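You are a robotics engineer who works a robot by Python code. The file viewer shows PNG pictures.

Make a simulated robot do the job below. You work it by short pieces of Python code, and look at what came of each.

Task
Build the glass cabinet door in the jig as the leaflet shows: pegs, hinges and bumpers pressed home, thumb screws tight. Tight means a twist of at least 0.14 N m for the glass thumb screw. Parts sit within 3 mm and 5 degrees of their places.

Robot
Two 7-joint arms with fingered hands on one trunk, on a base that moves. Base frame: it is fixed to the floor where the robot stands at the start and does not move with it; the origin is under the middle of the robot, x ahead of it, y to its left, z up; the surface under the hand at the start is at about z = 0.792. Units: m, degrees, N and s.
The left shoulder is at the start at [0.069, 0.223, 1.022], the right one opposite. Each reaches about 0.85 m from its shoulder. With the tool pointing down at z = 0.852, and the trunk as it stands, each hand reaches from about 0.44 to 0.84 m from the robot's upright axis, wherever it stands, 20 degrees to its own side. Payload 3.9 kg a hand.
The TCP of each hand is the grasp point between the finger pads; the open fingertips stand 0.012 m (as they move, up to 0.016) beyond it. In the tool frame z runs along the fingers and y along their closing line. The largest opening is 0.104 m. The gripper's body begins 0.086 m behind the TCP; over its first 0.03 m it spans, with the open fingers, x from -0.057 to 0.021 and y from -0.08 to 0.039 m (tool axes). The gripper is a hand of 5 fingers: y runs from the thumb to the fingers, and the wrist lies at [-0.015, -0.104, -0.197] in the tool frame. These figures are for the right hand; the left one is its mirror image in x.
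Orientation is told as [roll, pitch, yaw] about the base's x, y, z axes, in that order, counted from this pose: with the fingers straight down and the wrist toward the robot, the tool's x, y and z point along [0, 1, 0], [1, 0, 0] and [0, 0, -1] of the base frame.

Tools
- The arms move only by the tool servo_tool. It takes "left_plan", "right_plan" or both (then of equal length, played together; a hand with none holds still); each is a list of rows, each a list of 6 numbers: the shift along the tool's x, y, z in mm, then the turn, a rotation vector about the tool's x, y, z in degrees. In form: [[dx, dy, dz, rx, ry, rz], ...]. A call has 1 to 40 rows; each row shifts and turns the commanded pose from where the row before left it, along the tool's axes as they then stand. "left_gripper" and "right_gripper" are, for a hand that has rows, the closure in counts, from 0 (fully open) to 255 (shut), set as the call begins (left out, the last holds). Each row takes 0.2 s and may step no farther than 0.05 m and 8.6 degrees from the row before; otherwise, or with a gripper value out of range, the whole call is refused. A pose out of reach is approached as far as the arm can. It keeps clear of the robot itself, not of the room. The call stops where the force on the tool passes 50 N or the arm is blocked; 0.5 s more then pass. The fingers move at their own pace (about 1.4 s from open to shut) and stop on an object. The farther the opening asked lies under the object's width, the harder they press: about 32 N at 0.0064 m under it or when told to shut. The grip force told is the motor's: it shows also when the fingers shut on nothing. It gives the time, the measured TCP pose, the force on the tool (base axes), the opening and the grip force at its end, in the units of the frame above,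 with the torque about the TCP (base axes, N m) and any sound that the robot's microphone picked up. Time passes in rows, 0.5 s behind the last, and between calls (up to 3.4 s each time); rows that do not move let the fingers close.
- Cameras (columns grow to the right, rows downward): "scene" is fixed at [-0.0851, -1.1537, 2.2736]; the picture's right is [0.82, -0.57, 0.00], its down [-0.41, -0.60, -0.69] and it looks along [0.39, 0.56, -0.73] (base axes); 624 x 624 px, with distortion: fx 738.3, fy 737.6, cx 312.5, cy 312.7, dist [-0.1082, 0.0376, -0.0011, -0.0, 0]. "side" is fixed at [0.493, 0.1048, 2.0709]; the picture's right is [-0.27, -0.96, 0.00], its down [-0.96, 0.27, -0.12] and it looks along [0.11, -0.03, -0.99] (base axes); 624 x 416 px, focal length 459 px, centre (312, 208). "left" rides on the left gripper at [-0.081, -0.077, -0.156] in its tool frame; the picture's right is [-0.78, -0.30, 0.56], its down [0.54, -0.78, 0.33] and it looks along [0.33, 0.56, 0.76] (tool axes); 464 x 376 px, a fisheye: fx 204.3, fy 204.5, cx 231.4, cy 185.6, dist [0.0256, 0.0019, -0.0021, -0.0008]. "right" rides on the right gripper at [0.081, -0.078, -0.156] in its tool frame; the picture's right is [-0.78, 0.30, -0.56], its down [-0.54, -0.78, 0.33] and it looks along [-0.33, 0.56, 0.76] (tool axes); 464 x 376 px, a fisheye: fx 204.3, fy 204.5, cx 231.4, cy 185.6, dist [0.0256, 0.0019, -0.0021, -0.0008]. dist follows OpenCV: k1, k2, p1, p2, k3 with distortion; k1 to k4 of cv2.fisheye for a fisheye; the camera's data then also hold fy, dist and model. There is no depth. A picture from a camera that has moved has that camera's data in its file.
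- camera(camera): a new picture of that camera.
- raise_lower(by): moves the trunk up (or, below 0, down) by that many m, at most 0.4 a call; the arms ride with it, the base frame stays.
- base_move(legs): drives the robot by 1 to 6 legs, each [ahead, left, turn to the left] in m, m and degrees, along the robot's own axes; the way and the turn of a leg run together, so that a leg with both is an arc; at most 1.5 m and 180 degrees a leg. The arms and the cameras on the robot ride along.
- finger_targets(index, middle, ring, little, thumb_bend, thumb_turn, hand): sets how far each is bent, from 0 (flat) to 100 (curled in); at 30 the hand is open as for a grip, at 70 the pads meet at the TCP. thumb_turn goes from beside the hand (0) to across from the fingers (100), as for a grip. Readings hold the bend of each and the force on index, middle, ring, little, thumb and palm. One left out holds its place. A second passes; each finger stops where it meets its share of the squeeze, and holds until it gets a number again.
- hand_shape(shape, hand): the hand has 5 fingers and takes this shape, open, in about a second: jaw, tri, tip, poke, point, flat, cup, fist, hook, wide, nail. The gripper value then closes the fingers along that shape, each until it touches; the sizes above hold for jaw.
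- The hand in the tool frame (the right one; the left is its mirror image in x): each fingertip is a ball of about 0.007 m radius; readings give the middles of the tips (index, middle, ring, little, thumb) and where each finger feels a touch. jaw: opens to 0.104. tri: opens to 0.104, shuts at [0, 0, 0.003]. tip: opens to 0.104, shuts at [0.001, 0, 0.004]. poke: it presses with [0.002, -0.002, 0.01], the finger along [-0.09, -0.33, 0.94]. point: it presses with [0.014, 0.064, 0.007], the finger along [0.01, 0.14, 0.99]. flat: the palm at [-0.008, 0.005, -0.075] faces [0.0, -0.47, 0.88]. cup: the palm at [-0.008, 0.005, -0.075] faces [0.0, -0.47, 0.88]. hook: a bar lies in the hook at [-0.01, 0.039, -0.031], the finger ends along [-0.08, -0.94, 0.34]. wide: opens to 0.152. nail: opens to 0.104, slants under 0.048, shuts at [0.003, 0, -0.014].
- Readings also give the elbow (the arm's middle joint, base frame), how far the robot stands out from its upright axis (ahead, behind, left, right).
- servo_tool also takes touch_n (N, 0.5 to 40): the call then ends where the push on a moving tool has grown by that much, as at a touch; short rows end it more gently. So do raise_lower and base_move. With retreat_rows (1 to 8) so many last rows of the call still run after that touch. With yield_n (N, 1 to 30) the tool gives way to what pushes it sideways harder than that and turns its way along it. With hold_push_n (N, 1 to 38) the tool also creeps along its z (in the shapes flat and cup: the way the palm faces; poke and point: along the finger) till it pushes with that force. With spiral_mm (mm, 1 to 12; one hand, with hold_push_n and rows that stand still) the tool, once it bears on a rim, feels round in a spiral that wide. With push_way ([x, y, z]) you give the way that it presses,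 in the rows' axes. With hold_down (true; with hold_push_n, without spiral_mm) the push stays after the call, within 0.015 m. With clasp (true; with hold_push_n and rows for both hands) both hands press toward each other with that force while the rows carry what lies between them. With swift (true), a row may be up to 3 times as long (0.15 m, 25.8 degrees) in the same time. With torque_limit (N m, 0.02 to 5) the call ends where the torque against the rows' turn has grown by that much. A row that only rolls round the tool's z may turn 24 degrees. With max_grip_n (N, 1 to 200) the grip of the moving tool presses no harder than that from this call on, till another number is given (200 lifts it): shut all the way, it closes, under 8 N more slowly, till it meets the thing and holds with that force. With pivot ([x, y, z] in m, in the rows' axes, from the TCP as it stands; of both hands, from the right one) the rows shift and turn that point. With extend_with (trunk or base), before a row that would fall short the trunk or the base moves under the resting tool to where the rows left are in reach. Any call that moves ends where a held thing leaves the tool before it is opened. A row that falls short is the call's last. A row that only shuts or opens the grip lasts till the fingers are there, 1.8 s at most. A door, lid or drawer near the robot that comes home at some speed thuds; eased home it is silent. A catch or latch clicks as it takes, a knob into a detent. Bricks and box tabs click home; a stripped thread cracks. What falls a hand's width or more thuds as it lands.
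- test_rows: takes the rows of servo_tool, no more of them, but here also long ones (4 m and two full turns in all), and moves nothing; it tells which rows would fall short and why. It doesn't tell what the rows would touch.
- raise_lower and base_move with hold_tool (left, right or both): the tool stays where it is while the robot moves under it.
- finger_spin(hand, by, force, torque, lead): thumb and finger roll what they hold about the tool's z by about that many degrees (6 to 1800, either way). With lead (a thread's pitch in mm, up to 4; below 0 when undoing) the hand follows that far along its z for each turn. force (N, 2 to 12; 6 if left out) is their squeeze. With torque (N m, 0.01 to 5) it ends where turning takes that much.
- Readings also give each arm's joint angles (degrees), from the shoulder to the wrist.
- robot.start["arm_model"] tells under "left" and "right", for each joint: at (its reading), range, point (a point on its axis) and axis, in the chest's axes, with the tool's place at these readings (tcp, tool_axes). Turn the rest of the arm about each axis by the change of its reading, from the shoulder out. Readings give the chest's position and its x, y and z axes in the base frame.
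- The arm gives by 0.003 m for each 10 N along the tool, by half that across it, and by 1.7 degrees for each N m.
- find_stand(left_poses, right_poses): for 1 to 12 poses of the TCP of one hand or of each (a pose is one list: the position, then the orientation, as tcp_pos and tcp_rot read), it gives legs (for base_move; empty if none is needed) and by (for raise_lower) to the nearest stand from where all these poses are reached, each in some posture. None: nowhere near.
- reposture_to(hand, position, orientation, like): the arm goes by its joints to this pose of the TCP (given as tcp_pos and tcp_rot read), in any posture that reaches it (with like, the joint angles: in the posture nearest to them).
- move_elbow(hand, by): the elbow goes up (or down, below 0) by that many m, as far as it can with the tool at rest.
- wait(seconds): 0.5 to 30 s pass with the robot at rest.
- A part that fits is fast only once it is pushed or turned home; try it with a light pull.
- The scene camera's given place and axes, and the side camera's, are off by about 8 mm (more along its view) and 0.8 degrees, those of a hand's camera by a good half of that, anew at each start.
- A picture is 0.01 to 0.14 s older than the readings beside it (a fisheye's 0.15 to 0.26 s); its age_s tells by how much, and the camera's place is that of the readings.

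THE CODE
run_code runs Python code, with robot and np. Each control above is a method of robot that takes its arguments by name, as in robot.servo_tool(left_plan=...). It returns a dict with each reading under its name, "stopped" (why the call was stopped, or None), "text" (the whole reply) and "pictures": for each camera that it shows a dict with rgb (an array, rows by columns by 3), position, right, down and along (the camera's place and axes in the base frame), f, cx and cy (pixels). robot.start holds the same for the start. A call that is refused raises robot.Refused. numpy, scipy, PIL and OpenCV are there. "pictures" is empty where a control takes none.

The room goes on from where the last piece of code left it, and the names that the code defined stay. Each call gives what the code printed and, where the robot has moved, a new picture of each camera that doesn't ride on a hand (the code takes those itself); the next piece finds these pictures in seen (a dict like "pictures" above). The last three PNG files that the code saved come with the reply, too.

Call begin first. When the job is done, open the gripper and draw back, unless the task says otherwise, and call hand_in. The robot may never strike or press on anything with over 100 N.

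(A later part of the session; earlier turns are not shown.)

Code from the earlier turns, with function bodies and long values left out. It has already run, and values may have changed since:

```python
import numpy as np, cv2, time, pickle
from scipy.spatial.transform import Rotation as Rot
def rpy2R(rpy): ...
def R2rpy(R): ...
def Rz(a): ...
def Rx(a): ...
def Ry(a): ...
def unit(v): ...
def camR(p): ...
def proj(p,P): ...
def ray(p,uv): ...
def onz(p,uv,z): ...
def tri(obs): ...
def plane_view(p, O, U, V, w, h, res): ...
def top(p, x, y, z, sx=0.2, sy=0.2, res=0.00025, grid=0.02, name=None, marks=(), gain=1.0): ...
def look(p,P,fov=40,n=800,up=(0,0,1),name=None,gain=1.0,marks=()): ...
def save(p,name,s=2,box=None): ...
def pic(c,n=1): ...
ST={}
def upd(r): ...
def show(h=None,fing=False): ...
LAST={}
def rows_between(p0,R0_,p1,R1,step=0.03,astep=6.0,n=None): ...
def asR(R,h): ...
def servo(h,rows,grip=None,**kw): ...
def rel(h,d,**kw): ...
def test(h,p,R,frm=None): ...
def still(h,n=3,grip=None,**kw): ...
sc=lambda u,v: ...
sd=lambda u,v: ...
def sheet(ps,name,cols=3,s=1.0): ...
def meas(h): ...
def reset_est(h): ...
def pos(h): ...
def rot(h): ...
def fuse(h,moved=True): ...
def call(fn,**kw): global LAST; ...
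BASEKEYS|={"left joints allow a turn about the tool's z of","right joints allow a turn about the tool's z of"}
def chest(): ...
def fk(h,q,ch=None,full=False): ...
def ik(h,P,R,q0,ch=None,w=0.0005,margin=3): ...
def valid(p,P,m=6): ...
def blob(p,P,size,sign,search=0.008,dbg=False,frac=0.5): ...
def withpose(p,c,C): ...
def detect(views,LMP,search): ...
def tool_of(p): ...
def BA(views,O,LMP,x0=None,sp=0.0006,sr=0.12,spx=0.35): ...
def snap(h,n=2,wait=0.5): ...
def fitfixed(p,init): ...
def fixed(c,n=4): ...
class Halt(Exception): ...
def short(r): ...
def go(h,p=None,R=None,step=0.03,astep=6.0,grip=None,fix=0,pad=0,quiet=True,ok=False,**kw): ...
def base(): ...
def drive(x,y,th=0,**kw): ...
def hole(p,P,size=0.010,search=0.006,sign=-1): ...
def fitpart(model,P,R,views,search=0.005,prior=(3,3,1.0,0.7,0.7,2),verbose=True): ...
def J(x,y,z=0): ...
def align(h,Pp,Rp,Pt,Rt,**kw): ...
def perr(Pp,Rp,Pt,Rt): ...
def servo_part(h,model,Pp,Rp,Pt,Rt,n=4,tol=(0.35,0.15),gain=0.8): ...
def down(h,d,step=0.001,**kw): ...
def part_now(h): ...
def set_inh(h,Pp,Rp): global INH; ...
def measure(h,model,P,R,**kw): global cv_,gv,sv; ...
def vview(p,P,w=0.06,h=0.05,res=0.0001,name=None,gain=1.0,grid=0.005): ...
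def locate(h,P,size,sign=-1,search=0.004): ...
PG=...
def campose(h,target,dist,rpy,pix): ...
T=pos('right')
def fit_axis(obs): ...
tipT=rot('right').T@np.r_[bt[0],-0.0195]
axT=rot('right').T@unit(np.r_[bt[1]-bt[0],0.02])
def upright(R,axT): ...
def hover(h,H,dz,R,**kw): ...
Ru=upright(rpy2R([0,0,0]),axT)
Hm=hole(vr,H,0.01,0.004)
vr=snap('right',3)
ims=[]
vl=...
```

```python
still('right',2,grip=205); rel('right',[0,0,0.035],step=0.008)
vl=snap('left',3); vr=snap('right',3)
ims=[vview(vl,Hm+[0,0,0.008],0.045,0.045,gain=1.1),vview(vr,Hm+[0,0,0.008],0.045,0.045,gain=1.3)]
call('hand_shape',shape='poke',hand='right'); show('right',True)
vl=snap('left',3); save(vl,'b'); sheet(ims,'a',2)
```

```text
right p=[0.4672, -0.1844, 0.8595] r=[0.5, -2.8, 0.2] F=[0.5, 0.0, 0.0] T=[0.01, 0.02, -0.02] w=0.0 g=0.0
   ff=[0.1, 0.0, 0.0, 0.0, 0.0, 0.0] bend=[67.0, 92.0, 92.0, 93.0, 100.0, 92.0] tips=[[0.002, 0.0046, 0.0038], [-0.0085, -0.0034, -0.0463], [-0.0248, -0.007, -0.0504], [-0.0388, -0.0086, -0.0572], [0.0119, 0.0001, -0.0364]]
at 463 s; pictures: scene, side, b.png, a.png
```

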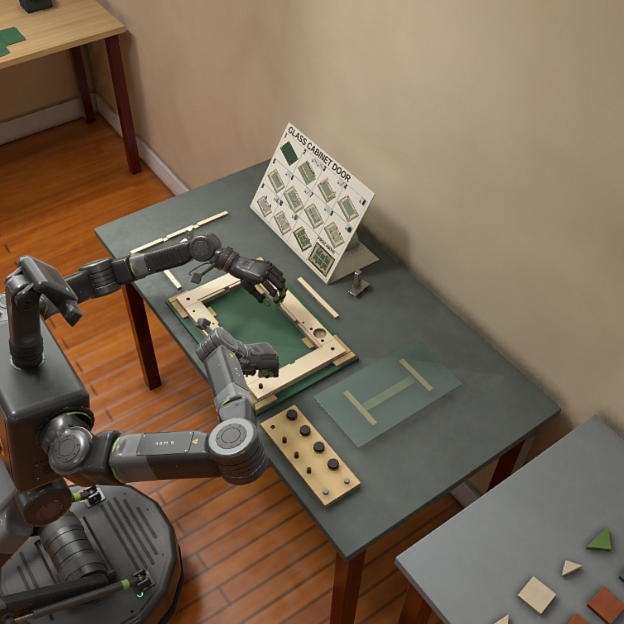

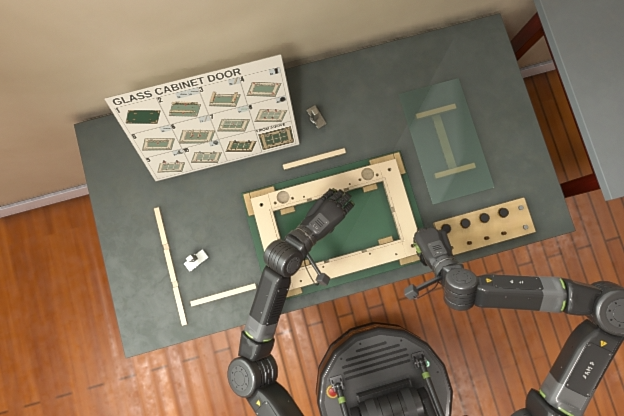

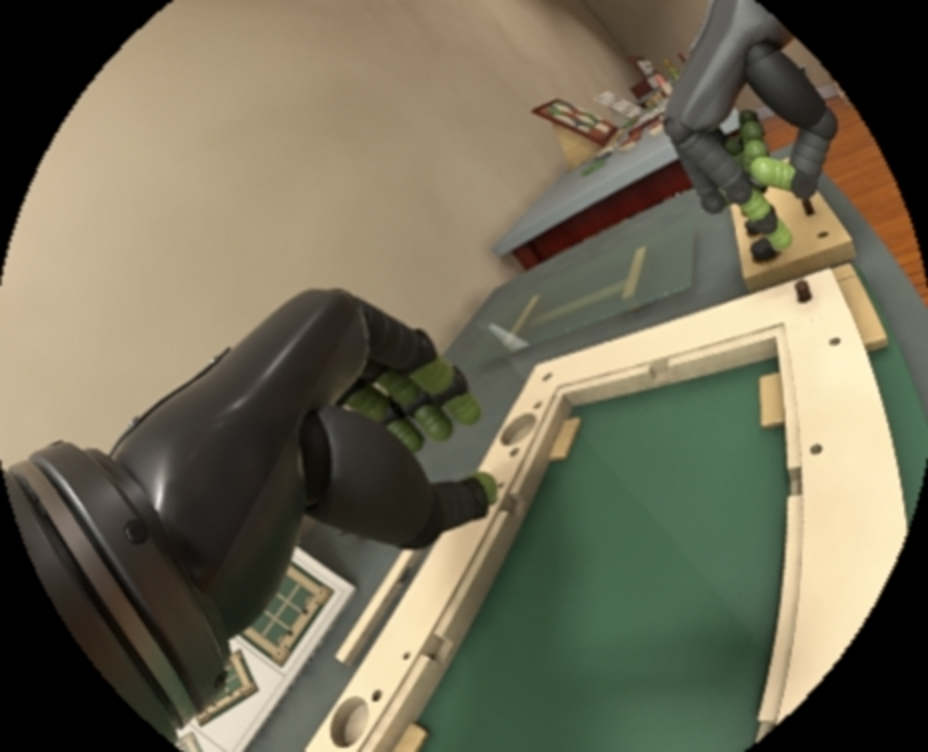

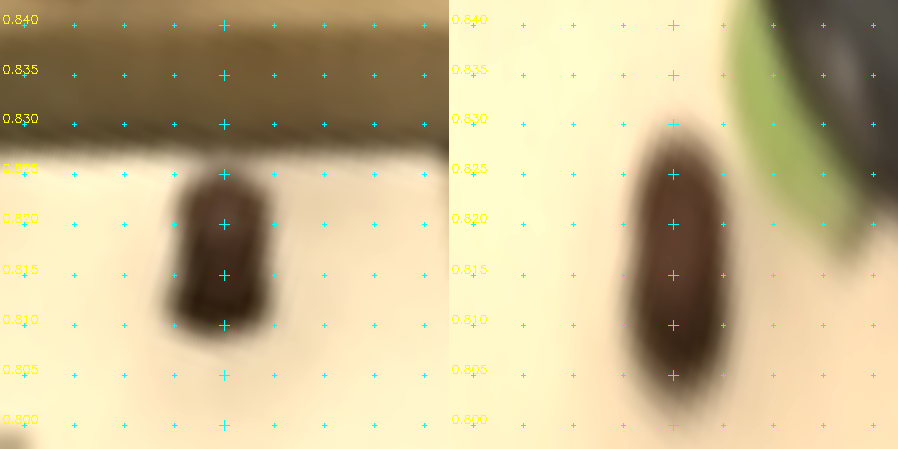

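```python
FD=unit([-0.09,-0.33,0.94])
def poke_R(h,yaw=0,frac=1.0):
    R=rpy2R([0,0,yaw]); f=FD*np.array([1 if h=='right' else -1,1,1]); a=R@f; v=np.cross(a,[0,0,-1.])
    return Rot.from_rotvec(unit(v)*np.arcsin(np.linalg.norm(v))*frac).as_matrix()@R
def ftip(h,i=0):
    p,R=meas(h); return p+R@np.array(ST[h+'_fingertips'][i])
def fmean(h):
    k=[k for k in LAST if k.startswith(h+'_mean force')]
    return np.array(LAST[k[0]] if k else ST[h+'_force'])
Rk=poke_R('right'); print(R2rpy(Rk))
tipc=np.array(ST['right_fingertips'][0])
Hp=np.array([0.4668,-0.1832,0.822])
go('right',Hp+[0,0,0.007+0.012]-Rk@tipc,Rk,step=0.01)
vl=snap('left',2); ims=[vview(vl,Hm+[0,0,0.012],0.045,0.045,gain=1.1)]
down('right',0.016,step=0.001,touch_n=2); print(ftip('right'))
for i in range(10):
    r=go('right',pos('right')-[0,0,0.002],None,step=0.0005,pad=2,ok=True,touch_n=25); F=fmean('right'); print(pos('right'),ftip('right'),F,ST['right_finger forces'][0],[r[k] for k in r if 'sound' in k or 'heard' in k])
    if F[2]>18 or r['stopped']: break
vl=snap('left',2); ims.append(vview(vl,Hm+[0,0,0.012],0.045,0.045,gain=1.1)); sheet(ims,'a',2)
```

```text
[  5.4691 -19.2628  -0.9288]
right p=[0.4639, -0.1855, 0.83] r=[5.4, -19.5, -0.9] F=[0.5, -0.8, 1.8] T=[0.0, -0.03, -0.04] w=0.0 g=0.0
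    right_touch : [[0.001, -0.0016, 0.0081], None, None, None, None]
    stopped in row 16 (right hand) : the force on the tool changed by as much as was asked; the commanded pose now lies on the row's line, as far along as the tool got
   STOPPED: stopped in row 16 (right hand): the force on the tool changed by as much as was asked; the commanded pose now lies on the row's line, as far along as the tool got
[ 0.4648 -0.1833  0.8275]
[ 0.4637 -0.1856  0.8288] [ 0.4645 -0.1834  0.827 ] [-0.05  0.44  1.82] 2.1 []
[ 0.4639 -0.1856  0.8276] [ 0.467  -0.1834  0.8253] [-0.33  0.09  4.29] 4.9 []
[ 0.4647 -0.1856  0.8261] [ 0.4674 -0.1826  0.8241] [0.73 0.31 6.43] 6.8 []
[ 0.465  -0.1853  0.8251] [ 0.4649 -0.1813  0.8254] [ 0.97 -0.19  8.93] 9.2 []
[ 0.4647 -0.185   0.824 ] [ 0.4661 -0.1816  0.8243] [-0.57 -0.31 10.68] 12.4 []
[ 0.465  -0.185   0.8229] [ 0.4679 -0.1822  0.8233] [-0.75 -1.5  12.99] 13.5 []
[ 0.4656 -0.1843  0.8257] [ 0.4669 -0.1817  0.8228] [ 0.01 -1.34 15.29] 17.0 []
[ 0.465  -0.185   0.8227] [ 0.4666 -0.1829  0.8192] [-1.16 -1.66 14.11] 13.6 ['snap']
[ 0.4653 -0.1847  0.821 ] [ 0.4678 -0.1816  0.8189] [-0.84 -2.63 17.12] 17.3 []
[ 0.4653 -0.1845  0.8197] [ 0.4666 -0.1815  0.8182] [ 0.5  -2.51 19.85] 20.8 []
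at 484 s; pictures: scene, side, a.png
```

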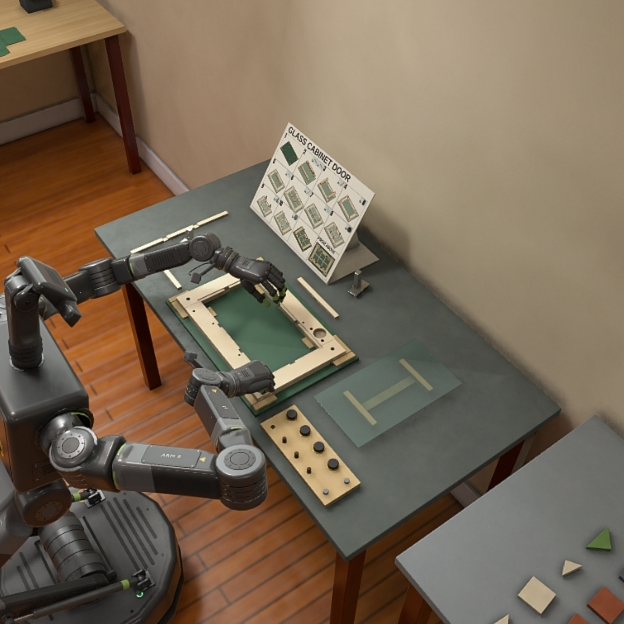

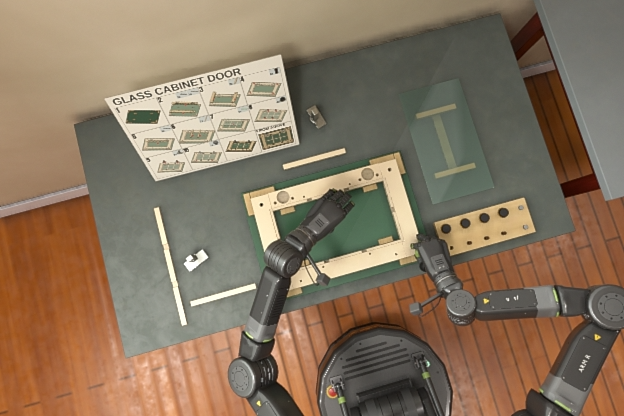

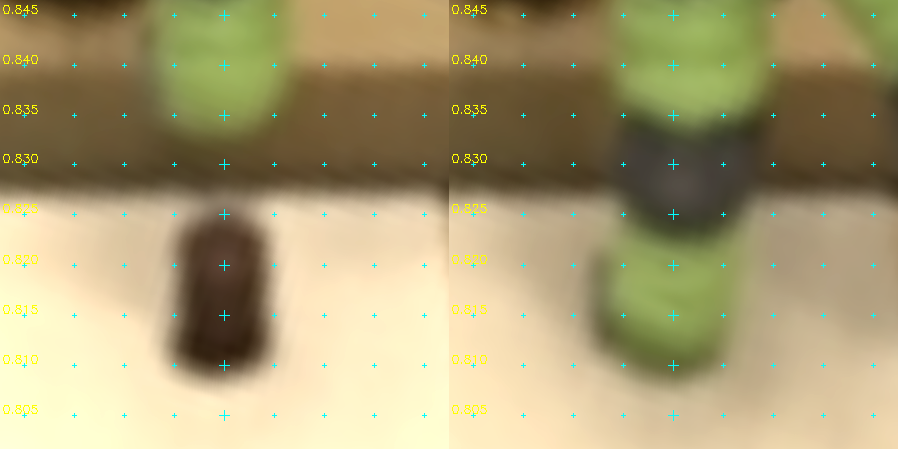

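```python
r=go('right',pos('right')-[0,0,0.003],None,step=0.0005,pad=2,ok=True,touch_n=25); print(fmean('right'),ftip('right'),[ (k,r[k]) for k in r if k not in BASEKEYS and 'pictures' not in k])
rel('right',[0,0,0.02],step=0.004); rel('right',[0,0,0.03])
vl=snap('left',3); vr=snap('right',3)
sheet([look(vl,Hm,12,450,gain=1.0)['rgb'],look(vr,Hm,14,450,gain=1.2)['rgb'],vview(vl,Hm,0.045,0.045)],'a')
```

```text
[-2.1  -3.35 25.04] [ 0.4665 -0.1806  0.8174] [('left_mean force', [0.2, -0.06, -0.12]), ('right_mean force', [-2.1, -3.35, 25.04]), ('right_touch', [[0.0021, -0.0004, 0.0072], None, None, None, None])]
Traceback (most recent call last):
  File "code62", line 5, in <module>
    sheet([look(vl,Hm,12,450,gain=1.0)['rgb'],look(vr,Hm,14,450,gain=1.2)['rgb'],vview(vl,Hm,0.045,0.045)],'a')
    ~~~~~^^^^^^^^^^^^^^^^^^^^^^^^^^^^^^^^^^^^^^^^^^^^^^^^^^^^^^^^^^^^^^^^^^^^^^^^^^^^^^^^^^^^^^^^^^^^^^^^^^^^^^
  File "code8", line 13, in sheet
    im=np.vstack([np.hstack(ims[i:i+cols]) for i in range(0,len(ims),cols)])
                  ~~~~~~~~~^^^^^^^^^^^^^^^
ValueError: all the input array dimensions except for the concatenation axis must match exactly, but along dimension 0, the array at index 0 has size 450 and the array at index 2 has size 449
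at 490 s; pictures: scene, side
```

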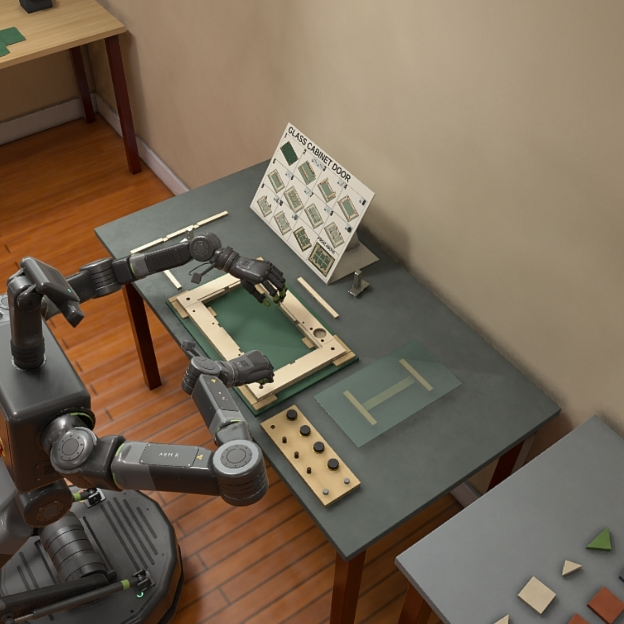

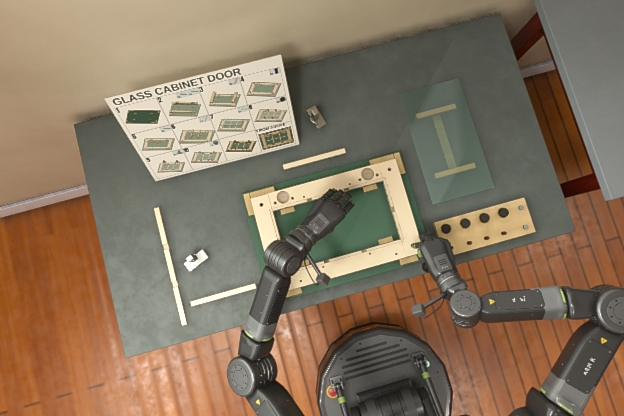

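```python
def sheet(ps,name,cols=3,s=1.0):
    ims=[p['rgb'] if isinstance(p,dict) else p for p in ps]
    Hh=max(i.shape[0] for i in ims); W=max(i.shape[1] for i in ims)
    ims=[np.pad(i,((0,Hh-i.shape[0]),(0,W-i.shape[1]),(0,0))) for i in ims]
    while len(ims)%cols: ims.append(np.zeros_like(ims[0]))
    save(np.vstack([np.hstack(ims[i:i+cols]) for i in range(0,len(ims),cols)]),name,s)
sheet([look(vl,Hm,12,450,gain=1.0)['rgb'],look(vr,Hm,14,450,gain=1.2)['rgb'],vview(vl,Hm,0.045,0.045)],'a')
```

```text
at 490 s; pictures: a.png
```

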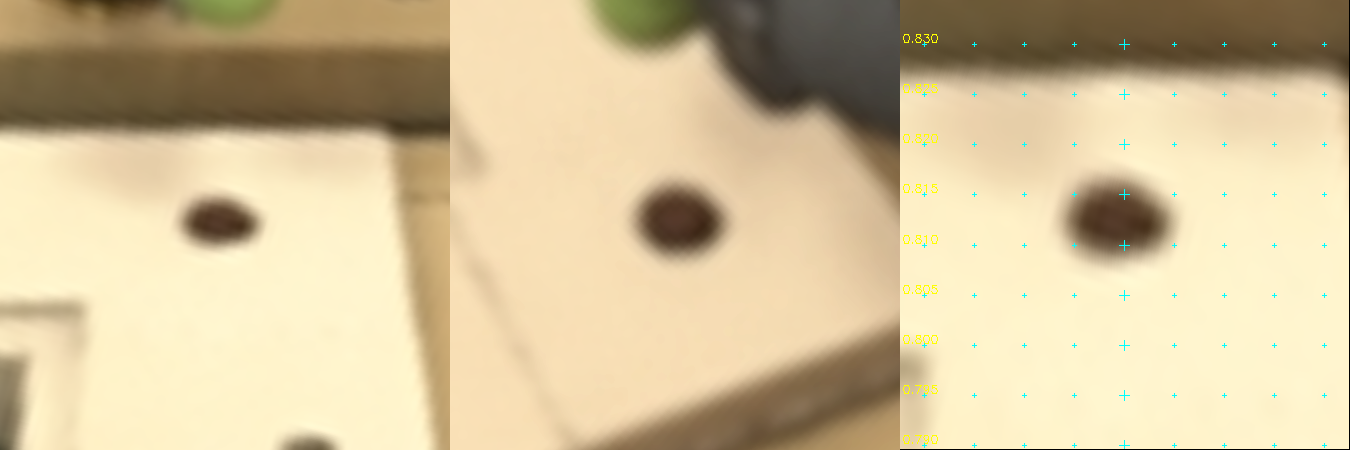

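```python
def sounds(r): return [(k,r[k]) for k in r if k not in BASEKEYS and not any(s in k for s in ('mean force','touch','stopped in row'))]
def pick_peg(P,h='right',z=0.8093,size=0.018,force=10,open_=195):
    if ST[h+'_shape']!='tip': call('hand_shape',shape='tip',hand=h)
    go(h,[P[0],P[1],0.88],[0,0,0],grip=open_)
    go(h,[P[0],P[1],0.842],[0,0,0],step=0.015)
    v,X=locate(h,P,size); print('seen',X,'known',P)
    X=P if X is None else (X+P)/2
    go(h,[X[0],X[1]-0.0004,z],[0,0,0],step=0.004,touch_n=2.5,ok=True)
    still(h,3,grip=255,max_grip_n=force)
    v2=snap(h); print(pos(h),ST[h+'_width'],ST[h+'_grip_force'],ST.get(h+'_touch'))
    rel(h,[0,0,0.012],step=0.003,touch_n=6); rel(h,[0,0,0.05],step=0.012)
    print(ST[h+'_width'],ST[h+'_grip_force'],ST[h+'_fingertips'][0],ST[h+'_fingertips'][4],ST.get(h+'_touch'))
def left_view(H,yaw=-60,dist=0.21,pitch=-25,pix=(350,125)):
    P,c,D=campose('left',H,dist,[0,pitch,yaw],pix); print('left view',P,D)
    if P[2]<0.85: P[2]=0.85
    z=max(pos('left')[2],0.93)
    go('left',[pos('left')[0],pos('left')[1],z]); go('left',[P[0],P[1],0.93],[0,pitch,yaw]); go('left',P,None,touch_n=6)
def two_views(X,name='a',w=0.045):
    global vl,vr
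    vl=snap('left',3); vr=snap('right',3,0)
    ims=[vview(vl,X,w,w,gain=1.1),vview(vr,X,w,w,gain=1.3)]
    if name: sheet(ims,name,2,1.3)
    return ims
def tipw(h='right'): return pos(h)+rot(h)@tipT
rel('right',[0,0,0.03])
go('left',[0.55,0.15,0.98],[0,-25,-45])
pick_peg(PG[1])
drive(0.0,-0.03)
H=np.array([0.6863,-0.1829,0.812])
hover('right',H,0.06,Ru,step=0.02); hover('right',H,0.022,Ru,step=0.01)
vr=snap('right',3); Hm=hole(vr,H,0.01,0.004); print(Hm,tipw())
hover('right',Hm,0.006,Ru,step=0.005,touch_n=2)
left_view(H+[0,0,0.01],yaw=-45,dist=0.24)
two_views(Hm+[0,0,0.01]); print(hole(vl,H,0.01,0.004))
```

```text
seen [ 0.4315 -0.34    0.802 ] known [ 0.4318 -0.3403  0.802 ]
[ 0.432  -0.3403  0.8094] 0.0034 9.8 [[0.0005, 0.0041, 0.0048], None, None, None, [0.0007, -0.0063, 0.003]]
0.0047 10.6 [0.002, 0.0081, 0.0049] [0.002, -0.0117, 0.0013] [[0.0027, 0.0027, 0.0043], None, None, None, [0.0015, -0.0068, 0.0021]]
base [ 0.0028 -0.0283  0.5   ] [0.0322, -0.0269, 1.0311] None
None [ 0.6864 -0.1824  0.8335]
Traceback (most recent call last):
  File "code64", line 33, in <module>
    hover('right',Hm,0.006,Ru,step=0.005,touch_n=2)
    ~~~~~^^^^^^^^^^^^^^^^^^^^^^^^^^^^^^^^^^^^^^^^^^
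  File "code56", line 12, in hover
    def hover(h,H,dz,R,**kw): return go(h,np.array(H)+[0,0,dz]-R@tipT,R,**kw)
                                          ~~~~~~~~~~~^~~~~~~~~
TypeError: unsupported operand type(s) for +: 'NoneType' and 'float'
at 512 s; pictures: scene, side
```

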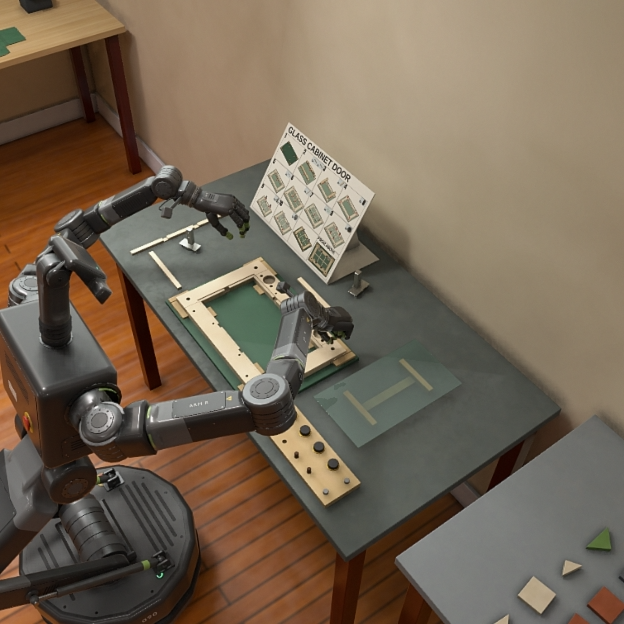

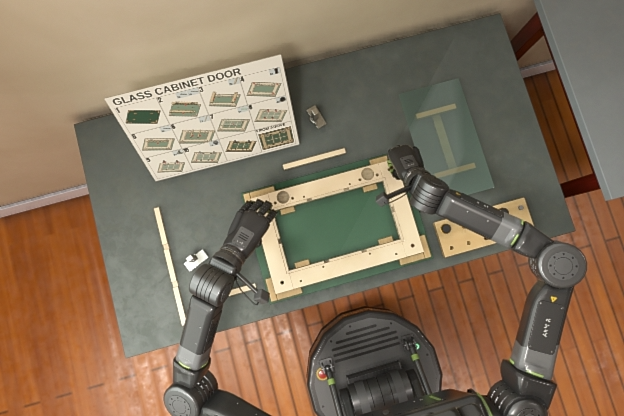

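```python
im0=look(vr,H+[0,0,0.01],18,450,gain=1.3)['rgb']
def station(x=None,y=None,dz=-0.008,w=0.045,name='a',extra=()):
    global vl,vr,T
    b=base(); x=b[0]+0.57 if x is None else x; y=b[1]-0.04 if y is None else y
    if pos('right')[2]<0.88: go('right',[*pos('right')[:2],0.89],None,step=0.015)
    go('right',[x,y,0.93],[0,0,0],step=0.02)
    P,c,D=campose('left',[x,y,0.92],0.16,[0,-35,-60],(350,130))
    if np.linalg.norm(pos('left')-P)>0.01:
        go('left',P+[0,0.10,0.05],[0,-35,-60]); go('left',P,[0,-35,-60],touch_n=6)
    vl=snap('left',4); vr=snap('right',4,0); T=pos('right')
    sheet([vview(vl,T+[0,0,dz],w,w,res=w/450,gain=1.2),vview(vr,T+[0,0,dz],w,w,res=w/450,gain=1.4)]+list(extra),name,2+len(extra),1.0 if extra else 1.4); print(T)
station(extra=[im0])
```

```text
[ 0.5728 -0.0684  0.9302]
at 521 s; pictures: scene, side, a.png
```

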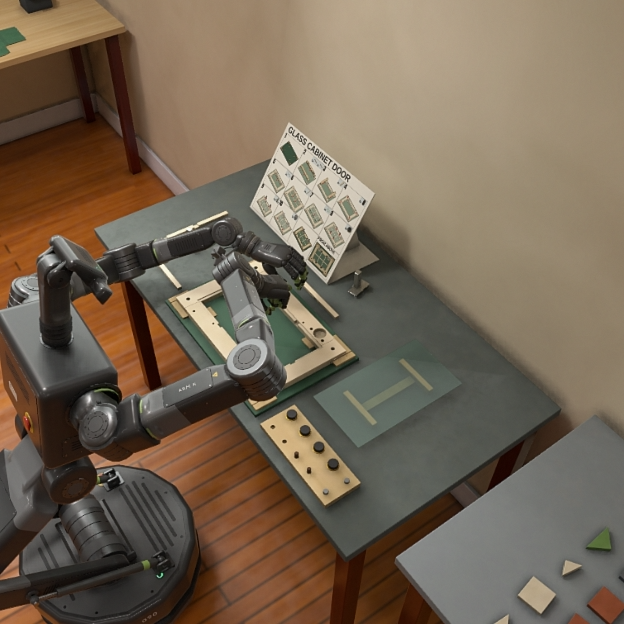

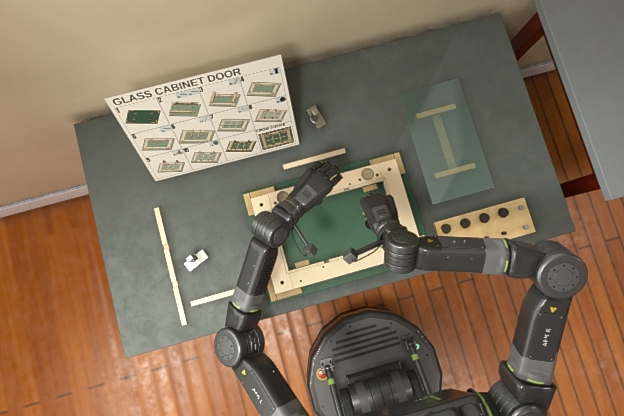

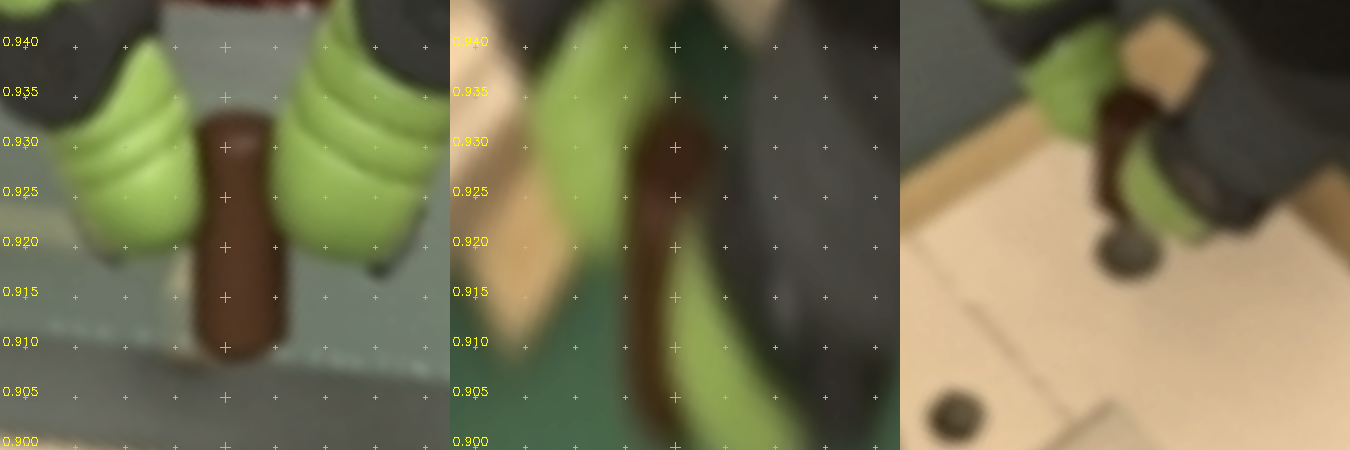

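```python
def set_tip(ub,ut,rb,rt,zb,L=0.02):
    global tipT,axT,Ru
    bt=fit_axis([(vl,T,ub,ut),(vr,T,rb,rt)])
    tipT=rot('right').T@np.r_[bt[0],zb]; axT=rot('right').T@unit(np.r_[bt[1]-bt[0],L]); Ru=upright(rpy2R([0,0,0]),axT); print('tip',tipT,R2rpy(Ru))
def depth(H,h='right'): return H[2]-tipw(h)[2]
def feed(H,want=0.0065,ok_depth=0.004,ring=0.0009,tn=2.5,h='right',R=None):
    R=Ru if R is None else R
    offs=[(0,0)]+[(ring*np.cos(a),ring*np.sin(a)) for a in np.radians([0,180,90,270,45,225,135,315])]
    for o in offs:
        hover(h,H+[o[0],o[1],0],0.0012,R,step=0.002)
        r=hover(h,H+[o[0],o[1],0],-want,R,step=0.0006,touch_n=tn,ok=True) if True else None
        call('wait',seconds=0.5); d=depth(H,h); F=fmean(h); print('offset',np.round(o,4),'depth',round(d,4),F)
        if d>ok_depth: return True
        if d>0.0018 or abs(F[2])<0.8:
            hover(h,np.r_[tipw(h)[:2],H[2]],-want,R,step=0.0006,touch_n=tn+1.5,ok=True); call('wait',seconds=0.5); d=depth(H,h); print('   again depth',round(d,4),fmean(h))
            if d>ok_depth: return True
        rel(h,[0,0,d+0.0012],step=0.002)
    return False
_show=show
def show(h=None,fing=False):
    for a in ([h] if h else ['left','right']):
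        s='%s p=%s r=%s F=%s T=%s w=%s g=%s'%(a,ST[a+'_tcp_pos'],ST[a+'_tcp_rot'],ST[a+'_force'],ST[a+'_torque'],ST[a+'_width'],ST[a+'_grip_force'])
        if fing: s+='\n   ff=%s tips=%s touch=%s'%(ST[a+'_finger forces'],ST[a+'_fingertips'],LAST.get(a+'_touch'))
        print(s)
    for k,v in sounds(LAST): print('   ',k,':',v)
    if LAST.get('stopped'): print('   STOPPED:',LAST['stopped'][:110])
def find_hole(H,size=0.01,dz=0.034):
    global vr
    hover('right',H,0.07,Ru,step=0.02); hover('right',H,dz,Ru,step=0.01)
    vr=snap('right',3); Hm=hole(vr,H,size,0.004); print('hole',Hm,'prior',H); return Hm
set_tip(1.5,1.3,-0.1,-0.3,-0.0197)
go('left',pos('left')+[-0.05,0.12,0.06])
Hm=find_hole(H); Hm=(2*Hm+H)/3
hover('right',Hm,0.004,Ru,step=0.006,touch_n=2)
okk=feed(Hm); print(okk)
vr=snap('right',2); look(vr,Hm+[0,0,0.008],18,500,name='a',gain=1.3)
```

```text
tip [ 0.002  -0.002   0.0197] [ 0.3554 -0.5761 -0.0018]
hole [ 0.6862 -0.1842  0.812 ] prior [ 0.6863 -0.1829  0.812 ]
offset [0 0] depth 0.0069 [ 0.11 -0.23  0.3 ]
True
at 533 s; pictures: scene, side, a.png
```

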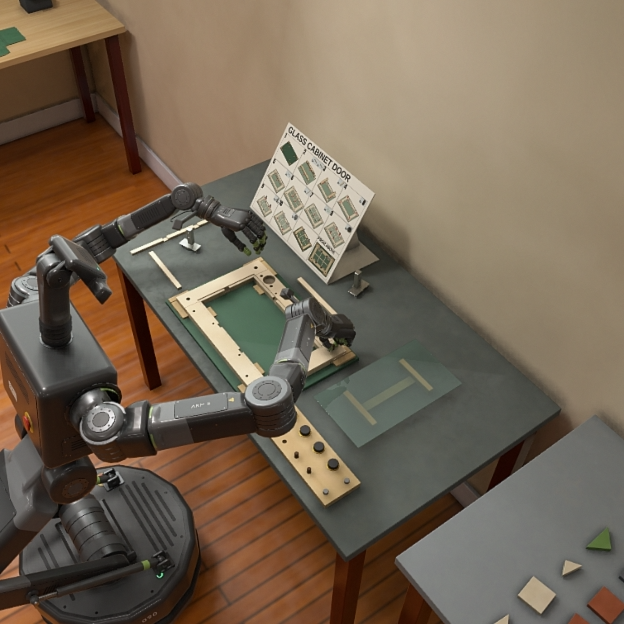

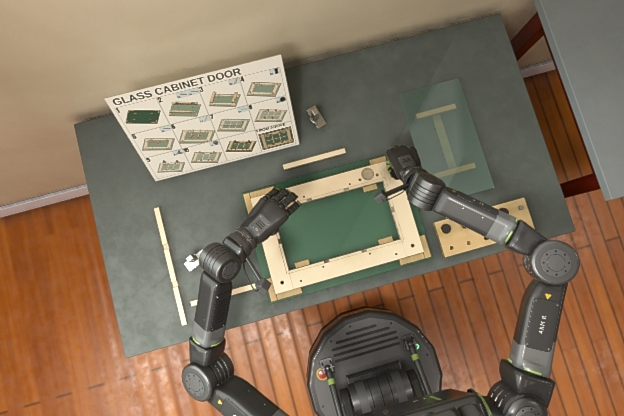

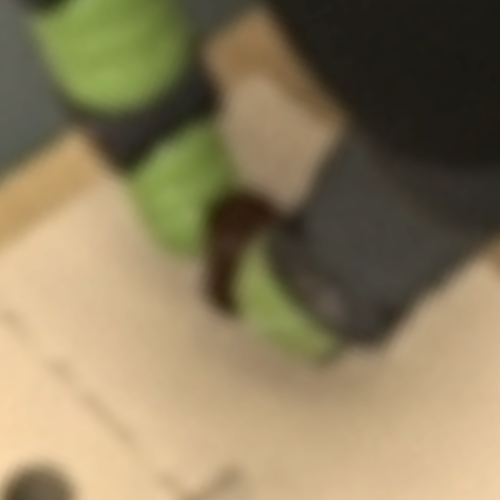

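```python
def press(Hp,top_z,h='right',fmax=24,yaw=0,nmax=16,dz=0.002):
    if ST[h+'_shape']!='poke': call('hand_shape',shape='poke',hand=h)
    Rk=poke_R(h,yaw); tipc=np.array([0.002*(1 if h=='right' else -1),0.004,0.004])
    P=np.array([Hp[0],Hp[1],top_z])
    go(h,P+[0,0,0.007+0.025]-Rk@tipc,Rk,step=0.015)
    go(h,P+[0,0,0.007+0.006]-Rk@tipc,Rk,step=0.006,touch_n=3)
    go(h,pos(h)-[0,0,0.016],None,step=0.001,touch_n=2,ok=True); print('first touch, top z',ftip(h)[2]-0.007)
    log=[]; heard=[]
    for i in range(nmax):
        r=servo(h,rows_between(np.zeros(3),rot(h),[0,0,-dz],rot(h),0.0005)+[[0]*6]*2); F=fmean(h)
        log.append((round(float(F[2]),1),round(float(ftip(h)[2]),4))); s=sounds(r)
        if s: heard+=s; log.append(s[0][1])
        if F[2]>fmax or r['stopped']: break
    print(log,ftip(h),LAST.get(h+'_touch'))
    rel(h,[0,0,0.022],step=0.004); rel(h,[0,0,0.03]); return heard
still('right',2,grip=205); rel('right',[0,0,0.04],step=0.008)
v0=snap('right',2)
press(Hm,0.822)
vr=snap('right',3); vl=snap('left',3)
sheet([look(v0,Hm,14,400,gain=1.2)['rgb'],look(vr,Hm,14,400,gain=1.2)['rgb'],look(vl,Hm,8,400)['rgb']],'a')
```

```text
right p=[0.6813, -0.1864, 0.8299] r=[5.2, -19.3, -0.8] F=[0.8, 0.0, -0.1] T=[0.02, -0.02, -0.02] w=0.0 g=0.0
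   STOPPED: stopped in row 9 (right hand): the force on the tool changed by as much as was asked; the commanded pose now l
first touch, top z 0.82129095628086
[(2.0, 0.8266), (4.8, 0.8273), (6.6, 0.8262), (7.9, 0.8261), (10.8, 0.8236), (12.1, 0.8253), (16.6, 0.8248), (12.5, 0.8203), 'snap', (15.2, 0.8207), (18.2, 0.8191), (21.1, 0.8191), (23.0, 0.8191), (24.8, 0.8179)] [ 0.6857 -0.1826  0.8179] [[-0.0007, 0.0047, 0.0087], None, None, None, None]
at 567 s; pictures: scene, side, a.png
```

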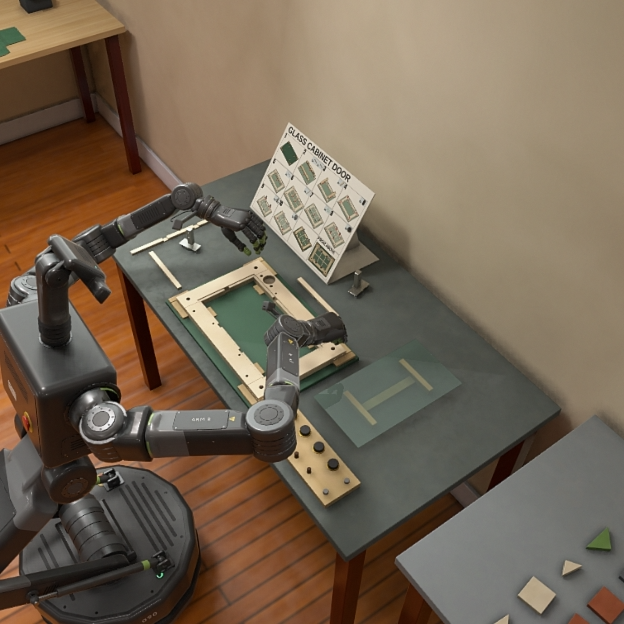

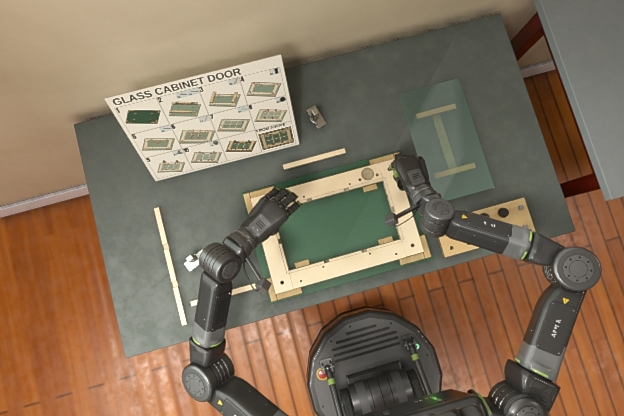

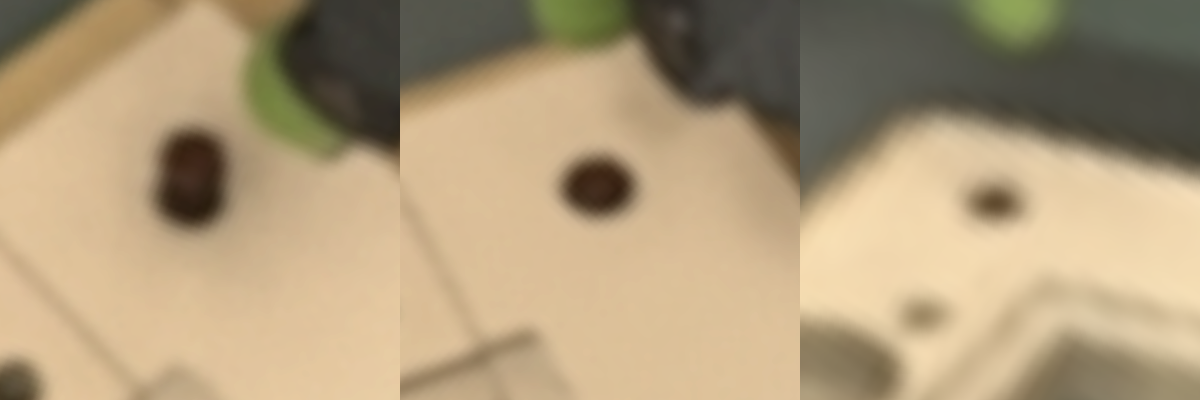

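```python
rel('right',[0,0,0.03])
go('right',[0.55,-0.30,0.90],[0,0,0])
drive(-0.06,-0.05)
pick_peg(PG[2])
station()
```

```text
base [-0.0597 -0.0492  0.3   ] [-0.0309, -0.0492, 1.0342] None
seen [ 0.4326 -0.3902  0.802 ] known [ 0.4319 -0.3901  0.802 ]
[ 0.4321 -0.3906  0.8089] 0.0068 4.9 [[0.0001, 0.0066, 0.0035], None, None, None, [-0.0011, -0.0039, 0.0039]]
0.0071 5.2 [0.0008, 0.0124, 0.0043] [0.0011, -0.0086, 0.003] [[-0.0004, 0.0075, 0.0031], None, None, None, [0.0014, -0.003, 0.004]]
[ 0.5102 -0.089   0.9297]
at 594 s; pictures: scene, side, a.png
```

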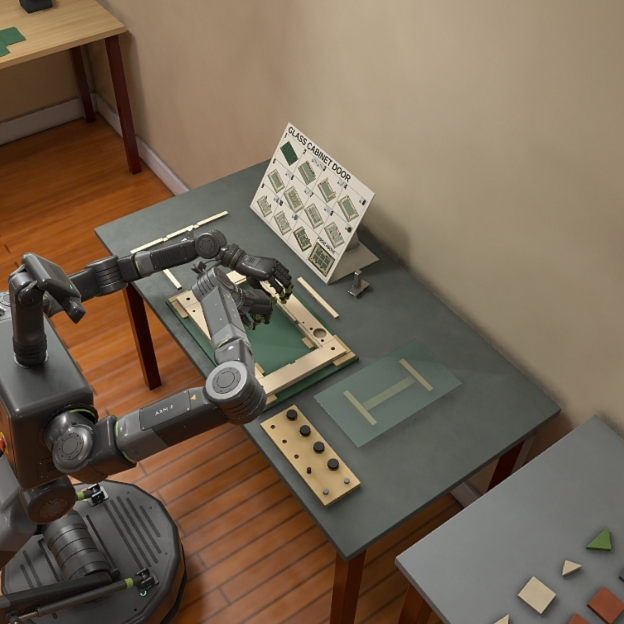

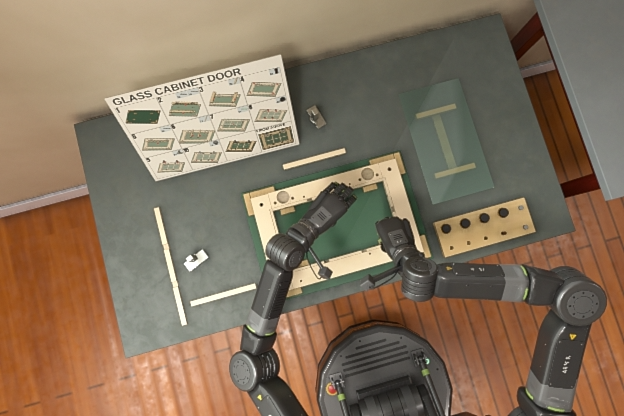

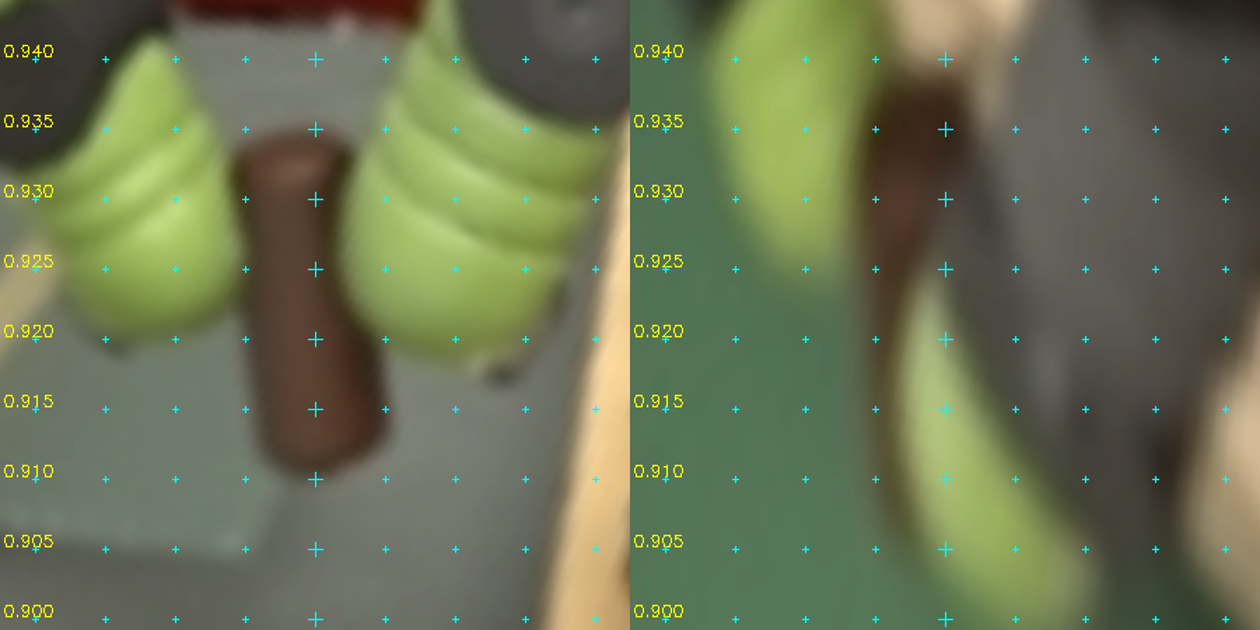

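```python
set_tip(0.8,-1.6,-0.7,-1.9,-0.0175)
def park_left():
    b=base(); go('left',pos('left')+[-0.03,0.10,0.06]); go('left',[b[0]+0.46,b[1]+0.36,1.05],[0,-10,0])
park_left()
drive(-0.08,0.25)
H=np.array([0.4652,0.1856,0.812])
Hm=find_hole(H); Hm=(2*Hm+H)/3
hover('right',Hm,0.004,Ru,step=0.006,touch_n=2)
okk=feed(Hm,want=0.0055); print(okk)
vr=snap('right',2); look(vr,Hm+[0,0,0.008],18,500,name='a',gain=1.1)
```

```text
tip [ 0.0022 -0.0013  0.0175] [-2.3939 -7.468   0.1563]
base [-0.0814  0.251  -0.2   ] [-0.0505, 0.2529, 1.0327] None
hole [0.4642 0.1866 0.812 ] prior [0.4652 0.1856 0.812 ]
right p=[0.4652, 0.185, 0.8298] r=[-2.2, -7.7, 0.0] F=[-0.3, 0.7, 2.0] T=[-0.01, -0.03, 0.02] w=0.0072 g=6.3
   STOPPED: stopped in row 4 (right hand): the force on the tool changed by as much as was asked; the commanded pose now l
offset [0 0] depth -0.0002 [0.17 0.45 1.01]
right p=[0.4638, 0.1851, 0.8261] r=[-2.8, -7.3, 0.6] F=[-0.9, 0.9, 0.2] T=[0.05, 0.01, 0.01] w=0.0056 g=6.2
   STOPPED: stopped in row 12 (right hand): the force on the tool changed by as much as was asked; the commanded pose now 
offset [0.0009 0.    ] depth 0.0035 [-0.72  0.95  0.32]
right p=[0.4637, 0.1849, 0.8259] r=[-2.4, -7.5, 0.1] F=[0.1, 1.3, 0.9] T=[0.01, 0.0, 0.04] w=0.007 g=7.2
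   STOPPED: stopped in row 4 (right hand): the force on the tool changed by as much as was asked; the commanded pose now l
   again depth 0.0037 [-0.35  0.63  1.17]
right p=[0.463, 0.1853, 0.8256] r=[-2.2, -7.2, 0.1] F=[-0.6, 0.9, 0.2] T=[0.05, 0.0, -0.04] w=0.0076 g=6.4
   STOPPED: stopped in row 12 (right hand): the force on the tool changed by as much as was asked; the commanded pose now 
offset [-0.0009  0.    ] depth 0.004 [0.   0.34 0.44]
   again depth 0.0047 [-0.21 -0.18  2.5 ]
True
at 622 s; pictures: scene, side, a.png
```

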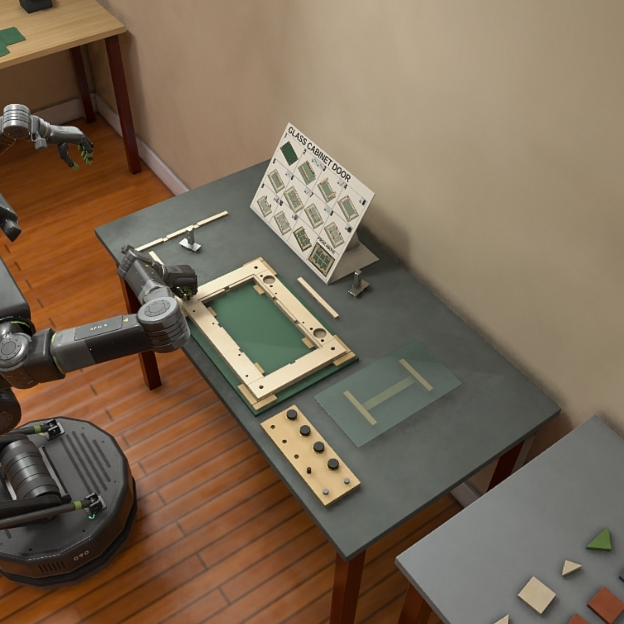

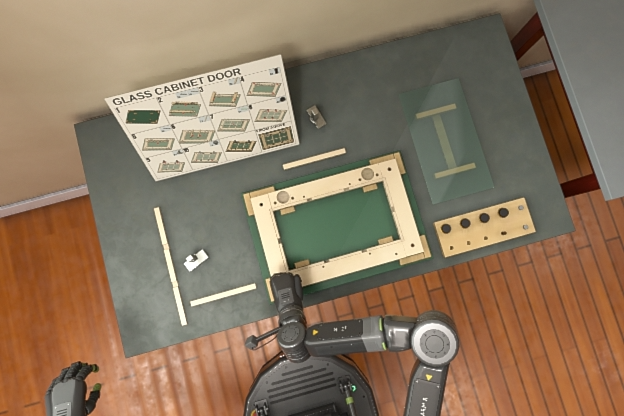

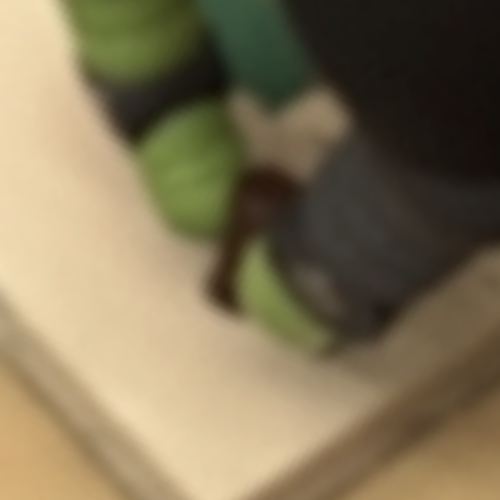

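```python
show('right',True)
P,c,D=campose('left',Hm+[0,0,0.01],0.24,[0,-28,-62],(365,135)); print(P,c,D)
P[2]=max(P[2],0.885)
go('left',[P[0]-0.03,P[1]+0.12,0.98],[0,-28,-62]); go('left',P,None,touch_n=5)
two_views(Hm+[0,0,0.008]); print(vl['position'])
```

```text
right p=[0.4633, 0.1844, 0.8256] r=[-2.4, -7.4, 0.2] F=[0.1, 0.2, 2.1] T=[0.05, 0.03, 0.04] w=0.0067 g=10.6
   ff=[9.4, 0.0, 0.0, 0.0, 10.3, 0.0] tips=[[0.001, 0.0111, 0.0039], [-0.0081, -0.0021, -0.0586], [-0.0249, -0.0049, -0.0647], [-0.0372, -0.0056, -0.0695], [-0.0003, -0.0081, 0.0038]] touch=[[-0.0011, 0.0072, 0.0038], None, None, None, [-0.0002, -0.0051, 0.0051]]
[0.5787 0.3053 0.8548] [0.4454 0.3864 0.953 ] [ 0.0796 -0.834  -0.546 ]
[0.4449 0.3869 0.984 ]
at 632 s; pictures: scene, side, a.png
```

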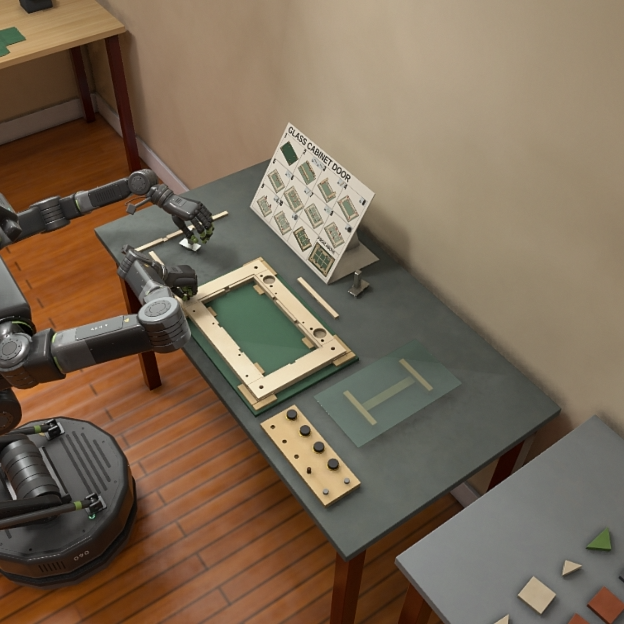

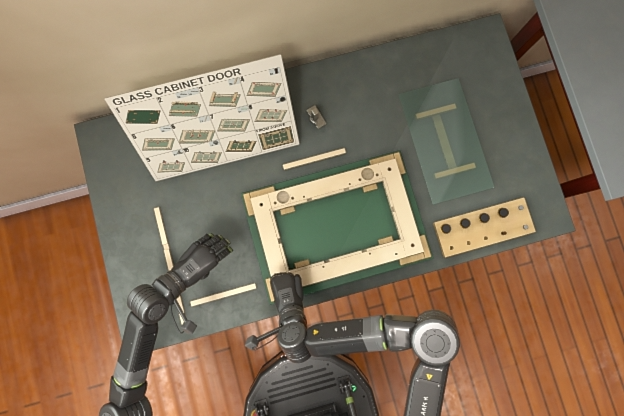

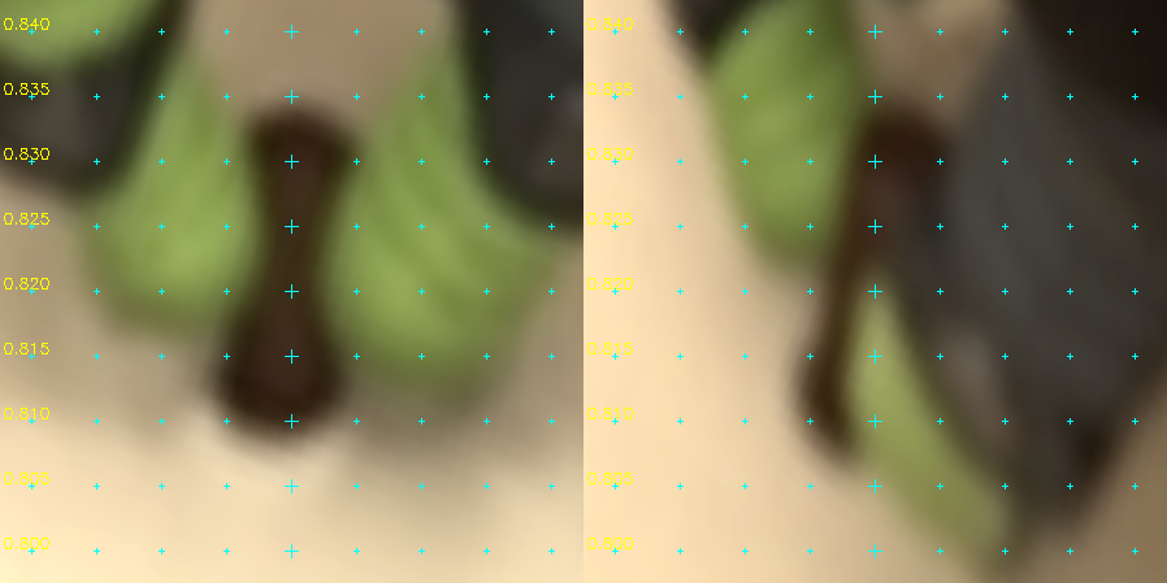

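```python
rel('right',[0.0009,0.0028,0.0],step=0.0006); call('wait',seconds=0.5); print(fmean('right'),pos('right'))
i1=two_views(Hm+[0,0,0.008],None)
down('right',0.002,step=0.0005,touch_n=3); call('wait',seconds=0.5); print(fmean('right'),pos('right'),LAST.get('right_touch'))
i2=two_views(Hm+[0,0,0.008],None); sheet(i1+i2,'a',4,0.8)
```

```text
[-1.36 -1.04  4.93] [0.4636 0.1872 0.8253]
[-1.52 -2.28  7.38] [0.4634 0.187  0.8241] [[-0.001, 0.0055, 0.0026], None, None, None, [0.0015, -0.0072, 0.0077]]
at 636 s; pictures: scene, side, a.png
```

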